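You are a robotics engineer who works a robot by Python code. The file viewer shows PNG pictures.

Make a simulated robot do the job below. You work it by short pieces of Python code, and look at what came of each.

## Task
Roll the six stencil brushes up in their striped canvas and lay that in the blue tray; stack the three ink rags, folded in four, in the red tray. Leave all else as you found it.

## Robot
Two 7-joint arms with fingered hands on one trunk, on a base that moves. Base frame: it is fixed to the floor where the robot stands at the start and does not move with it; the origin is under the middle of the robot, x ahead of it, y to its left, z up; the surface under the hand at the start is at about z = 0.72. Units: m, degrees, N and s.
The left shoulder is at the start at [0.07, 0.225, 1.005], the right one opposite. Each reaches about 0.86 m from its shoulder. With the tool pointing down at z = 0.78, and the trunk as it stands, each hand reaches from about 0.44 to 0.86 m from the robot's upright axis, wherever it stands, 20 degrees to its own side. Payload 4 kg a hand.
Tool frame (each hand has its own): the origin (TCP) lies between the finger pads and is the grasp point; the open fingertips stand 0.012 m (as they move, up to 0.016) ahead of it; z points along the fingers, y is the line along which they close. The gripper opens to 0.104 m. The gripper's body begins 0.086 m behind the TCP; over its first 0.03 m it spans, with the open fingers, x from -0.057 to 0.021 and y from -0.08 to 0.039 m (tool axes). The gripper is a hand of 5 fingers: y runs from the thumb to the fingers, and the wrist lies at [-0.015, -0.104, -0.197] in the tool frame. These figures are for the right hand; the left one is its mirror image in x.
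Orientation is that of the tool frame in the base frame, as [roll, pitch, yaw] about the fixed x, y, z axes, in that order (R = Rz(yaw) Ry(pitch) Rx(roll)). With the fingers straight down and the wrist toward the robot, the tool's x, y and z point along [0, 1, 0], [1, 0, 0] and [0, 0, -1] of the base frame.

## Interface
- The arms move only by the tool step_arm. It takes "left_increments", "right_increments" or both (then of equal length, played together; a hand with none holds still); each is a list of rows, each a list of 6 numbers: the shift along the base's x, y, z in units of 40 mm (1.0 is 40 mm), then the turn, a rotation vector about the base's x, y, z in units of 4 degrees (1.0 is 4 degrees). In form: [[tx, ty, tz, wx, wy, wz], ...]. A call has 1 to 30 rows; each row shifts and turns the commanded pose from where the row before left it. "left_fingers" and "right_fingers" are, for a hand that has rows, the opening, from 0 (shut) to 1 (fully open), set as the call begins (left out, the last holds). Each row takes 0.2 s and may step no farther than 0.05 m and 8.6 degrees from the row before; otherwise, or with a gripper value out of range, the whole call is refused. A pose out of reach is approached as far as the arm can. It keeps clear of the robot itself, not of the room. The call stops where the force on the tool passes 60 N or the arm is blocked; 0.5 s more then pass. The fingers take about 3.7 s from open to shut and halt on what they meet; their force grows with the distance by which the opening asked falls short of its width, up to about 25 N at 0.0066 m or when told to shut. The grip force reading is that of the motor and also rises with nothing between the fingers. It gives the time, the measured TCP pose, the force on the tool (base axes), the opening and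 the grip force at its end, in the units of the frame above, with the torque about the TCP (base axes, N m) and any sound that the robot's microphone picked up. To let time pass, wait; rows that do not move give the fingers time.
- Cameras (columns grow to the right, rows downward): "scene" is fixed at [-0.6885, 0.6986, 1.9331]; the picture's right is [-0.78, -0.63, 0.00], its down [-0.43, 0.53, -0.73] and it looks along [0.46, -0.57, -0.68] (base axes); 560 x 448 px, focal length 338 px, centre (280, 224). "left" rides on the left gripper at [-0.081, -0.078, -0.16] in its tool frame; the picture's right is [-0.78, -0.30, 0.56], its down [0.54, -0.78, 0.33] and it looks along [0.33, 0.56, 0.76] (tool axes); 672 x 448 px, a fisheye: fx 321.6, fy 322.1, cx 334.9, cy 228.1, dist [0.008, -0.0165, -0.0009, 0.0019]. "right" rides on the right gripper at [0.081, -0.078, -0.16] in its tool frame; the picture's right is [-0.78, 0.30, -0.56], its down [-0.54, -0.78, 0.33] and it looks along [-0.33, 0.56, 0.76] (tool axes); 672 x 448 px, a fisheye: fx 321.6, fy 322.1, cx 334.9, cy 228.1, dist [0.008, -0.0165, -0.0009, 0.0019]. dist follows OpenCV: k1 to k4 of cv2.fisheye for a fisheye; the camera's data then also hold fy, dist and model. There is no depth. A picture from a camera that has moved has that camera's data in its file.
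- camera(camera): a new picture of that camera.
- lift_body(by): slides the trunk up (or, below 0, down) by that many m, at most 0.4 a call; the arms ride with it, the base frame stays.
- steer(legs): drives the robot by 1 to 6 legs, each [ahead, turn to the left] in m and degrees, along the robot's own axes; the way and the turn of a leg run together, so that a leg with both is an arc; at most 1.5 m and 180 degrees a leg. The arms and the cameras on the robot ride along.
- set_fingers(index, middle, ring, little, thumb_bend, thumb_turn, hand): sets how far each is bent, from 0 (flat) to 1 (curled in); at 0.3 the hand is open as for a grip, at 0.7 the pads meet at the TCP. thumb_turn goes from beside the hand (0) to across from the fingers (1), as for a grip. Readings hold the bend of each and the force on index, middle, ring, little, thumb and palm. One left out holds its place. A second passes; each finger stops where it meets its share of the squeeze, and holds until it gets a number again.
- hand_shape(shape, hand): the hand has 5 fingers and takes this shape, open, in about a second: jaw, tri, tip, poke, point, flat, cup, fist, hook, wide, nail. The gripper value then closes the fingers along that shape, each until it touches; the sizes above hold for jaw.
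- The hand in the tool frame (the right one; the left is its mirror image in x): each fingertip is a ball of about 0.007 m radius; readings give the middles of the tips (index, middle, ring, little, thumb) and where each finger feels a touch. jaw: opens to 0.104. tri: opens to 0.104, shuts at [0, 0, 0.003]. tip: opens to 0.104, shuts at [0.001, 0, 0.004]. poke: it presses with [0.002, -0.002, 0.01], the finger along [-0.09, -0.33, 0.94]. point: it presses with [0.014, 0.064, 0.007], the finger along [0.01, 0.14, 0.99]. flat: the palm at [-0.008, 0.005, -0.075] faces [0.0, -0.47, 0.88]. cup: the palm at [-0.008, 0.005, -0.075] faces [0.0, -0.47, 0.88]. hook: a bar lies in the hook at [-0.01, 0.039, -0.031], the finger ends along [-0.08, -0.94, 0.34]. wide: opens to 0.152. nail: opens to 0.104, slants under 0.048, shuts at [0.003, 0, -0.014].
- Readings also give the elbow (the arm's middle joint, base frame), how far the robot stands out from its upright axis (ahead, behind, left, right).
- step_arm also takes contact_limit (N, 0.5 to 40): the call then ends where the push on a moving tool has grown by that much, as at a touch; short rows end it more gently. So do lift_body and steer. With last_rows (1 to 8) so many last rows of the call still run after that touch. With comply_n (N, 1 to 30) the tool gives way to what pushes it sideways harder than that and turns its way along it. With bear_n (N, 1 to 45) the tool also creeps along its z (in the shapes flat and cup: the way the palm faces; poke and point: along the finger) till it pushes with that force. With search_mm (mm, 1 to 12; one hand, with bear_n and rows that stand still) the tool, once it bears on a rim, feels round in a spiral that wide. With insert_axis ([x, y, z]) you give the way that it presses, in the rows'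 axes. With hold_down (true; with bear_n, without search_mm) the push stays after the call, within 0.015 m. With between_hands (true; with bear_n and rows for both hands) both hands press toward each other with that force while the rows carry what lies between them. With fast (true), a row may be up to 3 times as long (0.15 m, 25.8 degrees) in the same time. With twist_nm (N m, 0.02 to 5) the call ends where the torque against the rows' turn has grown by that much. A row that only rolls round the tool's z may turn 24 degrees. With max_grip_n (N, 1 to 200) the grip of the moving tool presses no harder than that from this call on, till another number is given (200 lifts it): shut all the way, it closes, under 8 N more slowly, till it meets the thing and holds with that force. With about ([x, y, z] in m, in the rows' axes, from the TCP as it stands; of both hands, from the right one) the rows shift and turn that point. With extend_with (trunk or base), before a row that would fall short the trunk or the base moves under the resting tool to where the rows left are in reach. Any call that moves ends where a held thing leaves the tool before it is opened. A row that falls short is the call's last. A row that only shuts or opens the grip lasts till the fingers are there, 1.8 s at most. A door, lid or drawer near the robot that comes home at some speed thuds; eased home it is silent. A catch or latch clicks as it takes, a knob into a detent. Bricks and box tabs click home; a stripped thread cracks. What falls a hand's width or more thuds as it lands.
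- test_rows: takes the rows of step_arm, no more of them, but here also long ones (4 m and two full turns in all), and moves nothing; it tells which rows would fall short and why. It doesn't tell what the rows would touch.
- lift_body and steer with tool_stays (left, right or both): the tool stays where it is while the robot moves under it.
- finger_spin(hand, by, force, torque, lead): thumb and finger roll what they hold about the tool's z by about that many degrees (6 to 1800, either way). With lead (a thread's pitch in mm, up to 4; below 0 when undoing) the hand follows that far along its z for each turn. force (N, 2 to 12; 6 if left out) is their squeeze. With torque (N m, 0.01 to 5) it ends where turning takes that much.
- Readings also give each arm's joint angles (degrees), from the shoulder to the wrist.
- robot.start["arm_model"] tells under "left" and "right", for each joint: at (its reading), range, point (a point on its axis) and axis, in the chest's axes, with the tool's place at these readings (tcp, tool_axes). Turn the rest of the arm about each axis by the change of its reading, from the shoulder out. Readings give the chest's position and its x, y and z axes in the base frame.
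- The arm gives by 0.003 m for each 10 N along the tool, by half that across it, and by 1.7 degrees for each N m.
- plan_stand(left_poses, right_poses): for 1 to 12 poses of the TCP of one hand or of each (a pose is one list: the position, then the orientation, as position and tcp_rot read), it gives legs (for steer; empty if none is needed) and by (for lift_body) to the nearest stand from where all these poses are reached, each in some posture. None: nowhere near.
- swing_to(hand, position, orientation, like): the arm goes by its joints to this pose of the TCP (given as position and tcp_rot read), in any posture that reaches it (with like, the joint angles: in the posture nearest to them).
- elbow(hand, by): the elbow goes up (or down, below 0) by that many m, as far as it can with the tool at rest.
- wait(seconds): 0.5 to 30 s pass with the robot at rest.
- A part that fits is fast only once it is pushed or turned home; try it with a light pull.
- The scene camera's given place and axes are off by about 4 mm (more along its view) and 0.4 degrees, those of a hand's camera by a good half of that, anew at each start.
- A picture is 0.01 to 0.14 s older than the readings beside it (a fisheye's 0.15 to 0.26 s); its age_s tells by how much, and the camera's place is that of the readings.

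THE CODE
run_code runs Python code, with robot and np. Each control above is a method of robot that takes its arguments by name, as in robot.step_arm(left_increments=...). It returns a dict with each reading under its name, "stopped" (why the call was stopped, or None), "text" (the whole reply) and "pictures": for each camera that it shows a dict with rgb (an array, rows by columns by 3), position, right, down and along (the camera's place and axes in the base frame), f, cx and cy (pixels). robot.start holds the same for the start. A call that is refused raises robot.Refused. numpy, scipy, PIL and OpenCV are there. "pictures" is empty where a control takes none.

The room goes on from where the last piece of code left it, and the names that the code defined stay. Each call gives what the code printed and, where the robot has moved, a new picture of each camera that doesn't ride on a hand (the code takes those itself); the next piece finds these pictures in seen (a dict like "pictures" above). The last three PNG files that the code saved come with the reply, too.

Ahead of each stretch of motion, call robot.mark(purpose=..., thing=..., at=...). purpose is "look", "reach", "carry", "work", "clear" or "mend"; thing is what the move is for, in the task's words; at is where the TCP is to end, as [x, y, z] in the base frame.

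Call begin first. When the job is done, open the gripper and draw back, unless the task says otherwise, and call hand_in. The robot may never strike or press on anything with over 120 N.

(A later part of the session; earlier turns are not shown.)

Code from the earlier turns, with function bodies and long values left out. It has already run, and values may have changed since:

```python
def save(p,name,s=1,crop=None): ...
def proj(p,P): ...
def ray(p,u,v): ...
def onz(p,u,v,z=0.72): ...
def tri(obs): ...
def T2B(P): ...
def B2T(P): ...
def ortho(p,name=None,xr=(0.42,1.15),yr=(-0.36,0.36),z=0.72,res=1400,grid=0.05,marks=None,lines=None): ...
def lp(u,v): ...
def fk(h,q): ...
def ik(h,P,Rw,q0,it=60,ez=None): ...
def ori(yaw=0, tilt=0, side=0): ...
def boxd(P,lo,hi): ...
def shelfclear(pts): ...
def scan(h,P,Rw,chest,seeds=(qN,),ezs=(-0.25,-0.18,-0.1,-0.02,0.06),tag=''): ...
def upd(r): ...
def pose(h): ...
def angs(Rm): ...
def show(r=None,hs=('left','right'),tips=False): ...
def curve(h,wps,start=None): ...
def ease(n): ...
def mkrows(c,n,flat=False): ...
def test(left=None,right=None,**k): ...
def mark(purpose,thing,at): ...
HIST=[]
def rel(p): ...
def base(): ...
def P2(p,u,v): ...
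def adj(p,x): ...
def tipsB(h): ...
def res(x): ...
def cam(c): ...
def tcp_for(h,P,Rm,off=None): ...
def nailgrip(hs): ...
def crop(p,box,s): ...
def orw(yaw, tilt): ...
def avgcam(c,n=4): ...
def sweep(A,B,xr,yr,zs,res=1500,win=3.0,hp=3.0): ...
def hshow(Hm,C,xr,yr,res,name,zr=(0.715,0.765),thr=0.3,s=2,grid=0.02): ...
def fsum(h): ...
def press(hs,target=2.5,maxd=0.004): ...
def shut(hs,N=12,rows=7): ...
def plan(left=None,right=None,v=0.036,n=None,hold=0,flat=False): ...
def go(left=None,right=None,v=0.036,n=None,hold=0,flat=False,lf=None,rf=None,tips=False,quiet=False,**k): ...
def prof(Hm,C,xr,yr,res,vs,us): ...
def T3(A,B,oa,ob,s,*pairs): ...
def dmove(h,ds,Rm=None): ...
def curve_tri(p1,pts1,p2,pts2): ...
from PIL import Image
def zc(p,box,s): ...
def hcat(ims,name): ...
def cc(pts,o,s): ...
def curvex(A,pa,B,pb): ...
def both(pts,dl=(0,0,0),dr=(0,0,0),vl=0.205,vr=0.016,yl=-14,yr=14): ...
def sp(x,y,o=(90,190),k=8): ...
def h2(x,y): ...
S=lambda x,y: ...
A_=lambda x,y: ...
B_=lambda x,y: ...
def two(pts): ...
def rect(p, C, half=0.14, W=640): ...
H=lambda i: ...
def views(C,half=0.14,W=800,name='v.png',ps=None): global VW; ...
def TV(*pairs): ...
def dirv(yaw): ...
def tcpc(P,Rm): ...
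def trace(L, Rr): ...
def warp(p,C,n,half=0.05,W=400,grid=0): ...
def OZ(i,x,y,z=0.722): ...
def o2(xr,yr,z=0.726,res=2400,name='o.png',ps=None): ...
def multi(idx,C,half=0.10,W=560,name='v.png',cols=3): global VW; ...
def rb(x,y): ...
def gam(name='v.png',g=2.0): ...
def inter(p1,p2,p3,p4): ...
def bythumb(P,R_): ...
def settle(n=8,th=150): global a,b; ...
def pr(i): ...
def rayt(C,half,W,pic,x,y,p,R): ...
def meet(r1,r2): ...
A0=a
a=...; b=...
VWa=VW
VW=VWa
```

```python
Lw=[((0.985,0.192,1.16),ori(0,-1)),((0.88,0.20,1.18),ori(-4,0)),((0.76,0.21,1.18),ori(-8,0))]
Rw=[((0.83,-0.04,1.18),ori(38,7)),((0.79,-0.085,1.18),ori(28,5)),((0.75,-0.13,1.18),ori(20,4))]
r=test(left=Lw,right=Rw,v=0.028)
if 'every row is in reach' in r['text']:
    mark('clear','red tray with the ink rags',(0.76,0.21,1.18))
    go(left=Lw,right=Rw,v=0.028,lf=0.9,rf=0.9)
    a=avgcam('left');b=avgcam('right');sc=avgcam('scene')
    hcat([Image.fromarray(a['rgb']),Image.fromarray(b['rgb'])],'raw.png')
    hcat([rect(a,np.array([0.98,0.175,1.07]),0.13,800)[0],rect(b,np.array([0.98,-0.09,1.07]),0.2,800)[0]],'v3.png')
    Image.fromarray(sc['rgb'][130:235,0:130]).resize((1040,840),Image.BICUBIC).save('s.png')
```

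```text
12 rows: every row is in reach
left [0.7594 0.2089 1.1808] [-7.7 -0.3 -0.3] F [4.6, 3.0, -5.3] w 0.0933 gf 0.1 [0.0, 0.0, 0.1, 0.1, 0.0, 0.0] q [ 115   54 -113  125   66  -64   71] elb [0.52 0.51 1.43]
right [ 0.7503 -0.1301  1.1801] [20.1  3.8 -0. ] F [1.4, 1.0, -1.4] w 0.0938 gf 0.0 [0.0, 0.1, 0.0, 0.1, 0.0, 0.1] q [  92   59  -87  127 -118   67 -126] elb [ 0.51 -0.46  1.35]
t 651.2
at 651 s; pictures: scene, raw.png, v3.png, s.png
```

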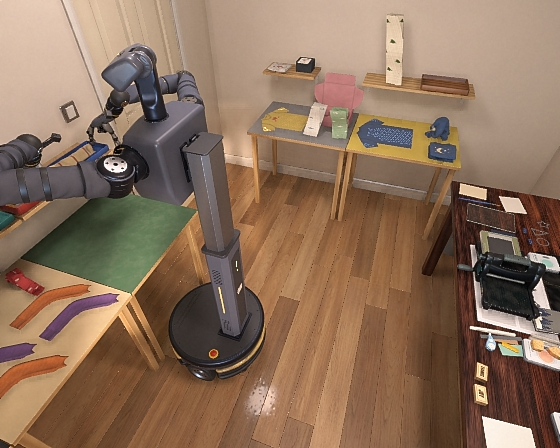

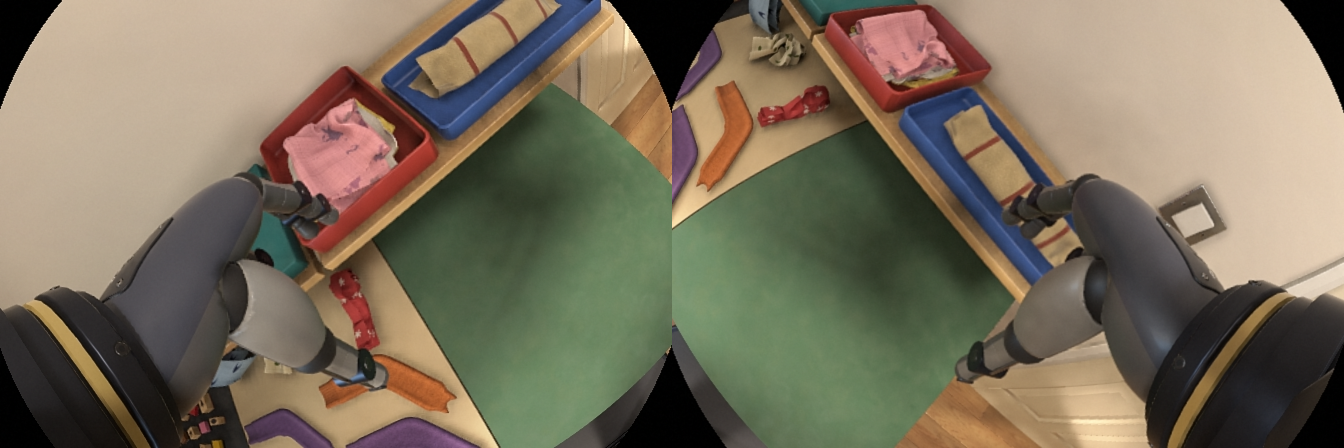

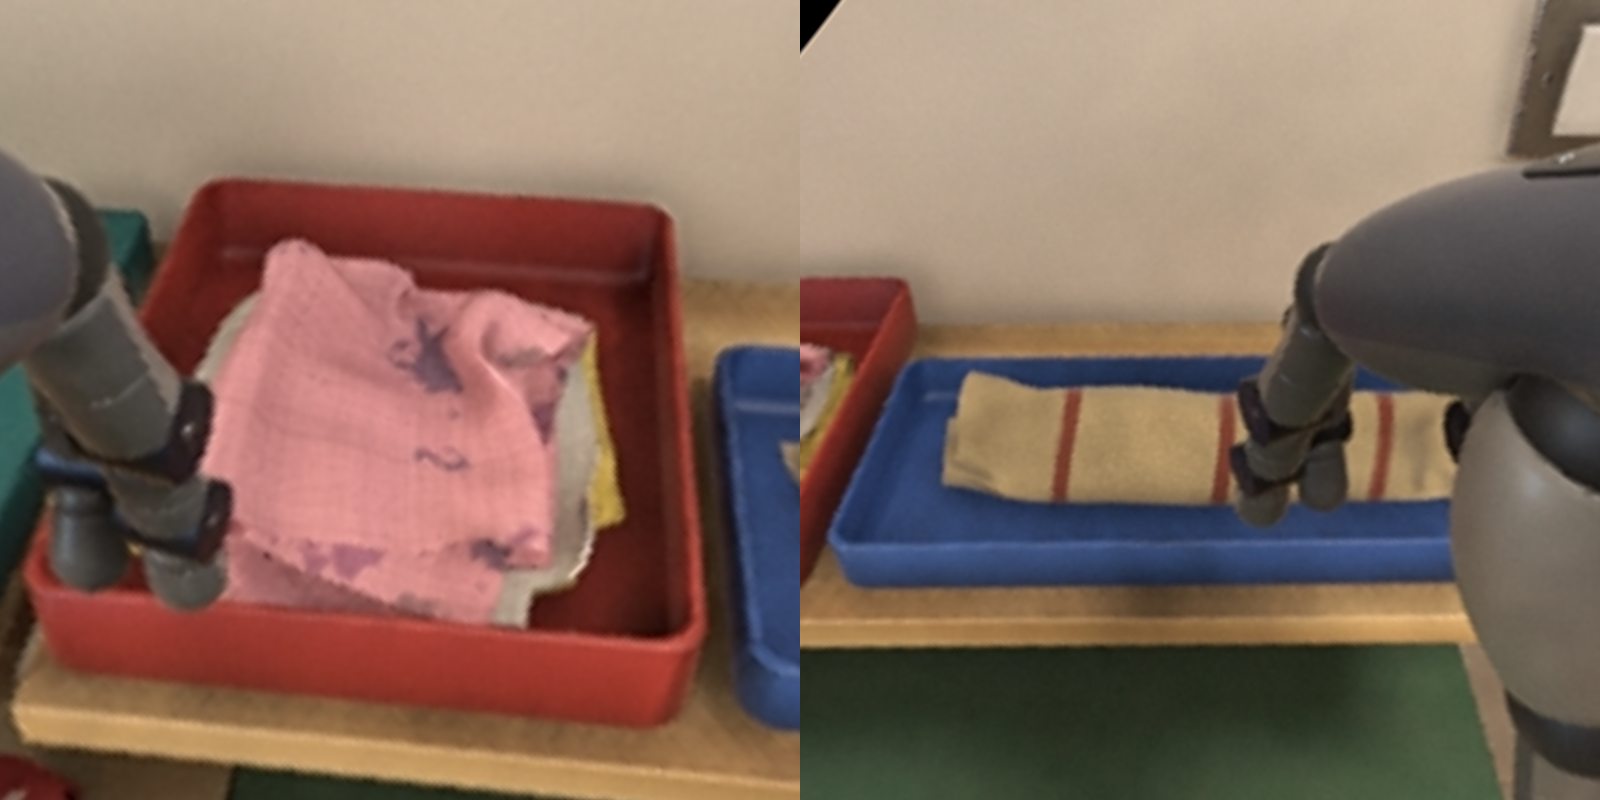

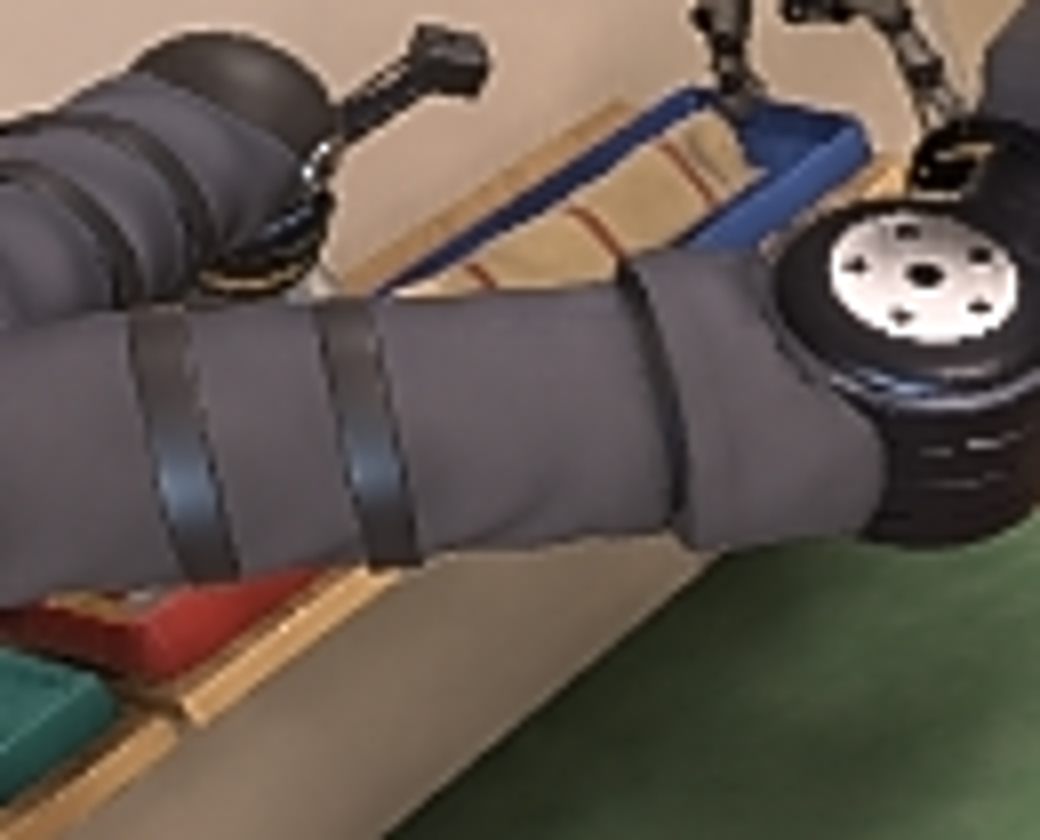

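```python
s0=robot.start['pictures']['scene']['rgb']
hcat([Image.fromarray(s0).resize((840,672),Image.BICUBIC),Image.fromarray(sc['rgb']).resize((840,672),Image.BICUBIC)],'cmp.png')
```

```text
at 651 s; pictures: cmp.png
```

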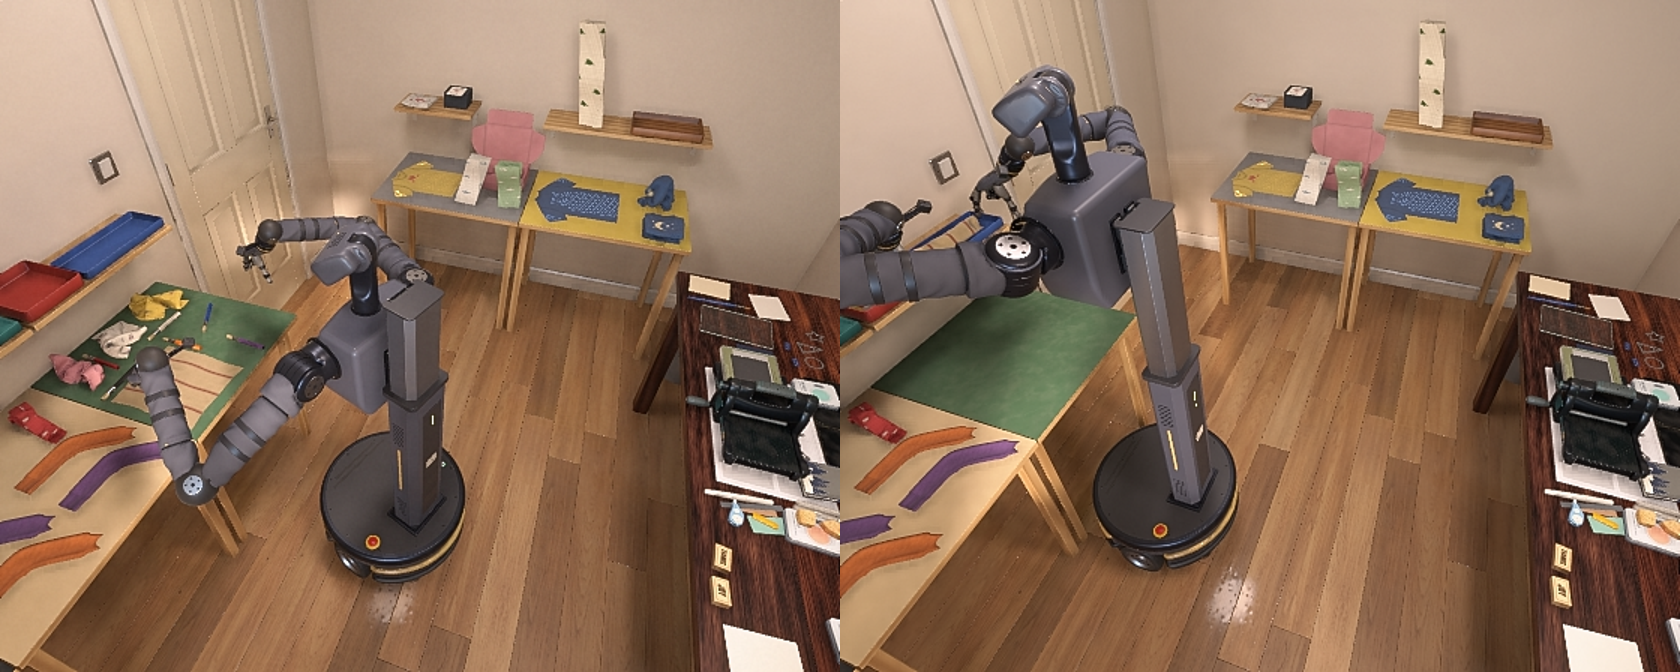

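Request:
hand_in()

```text
Handed in.
```

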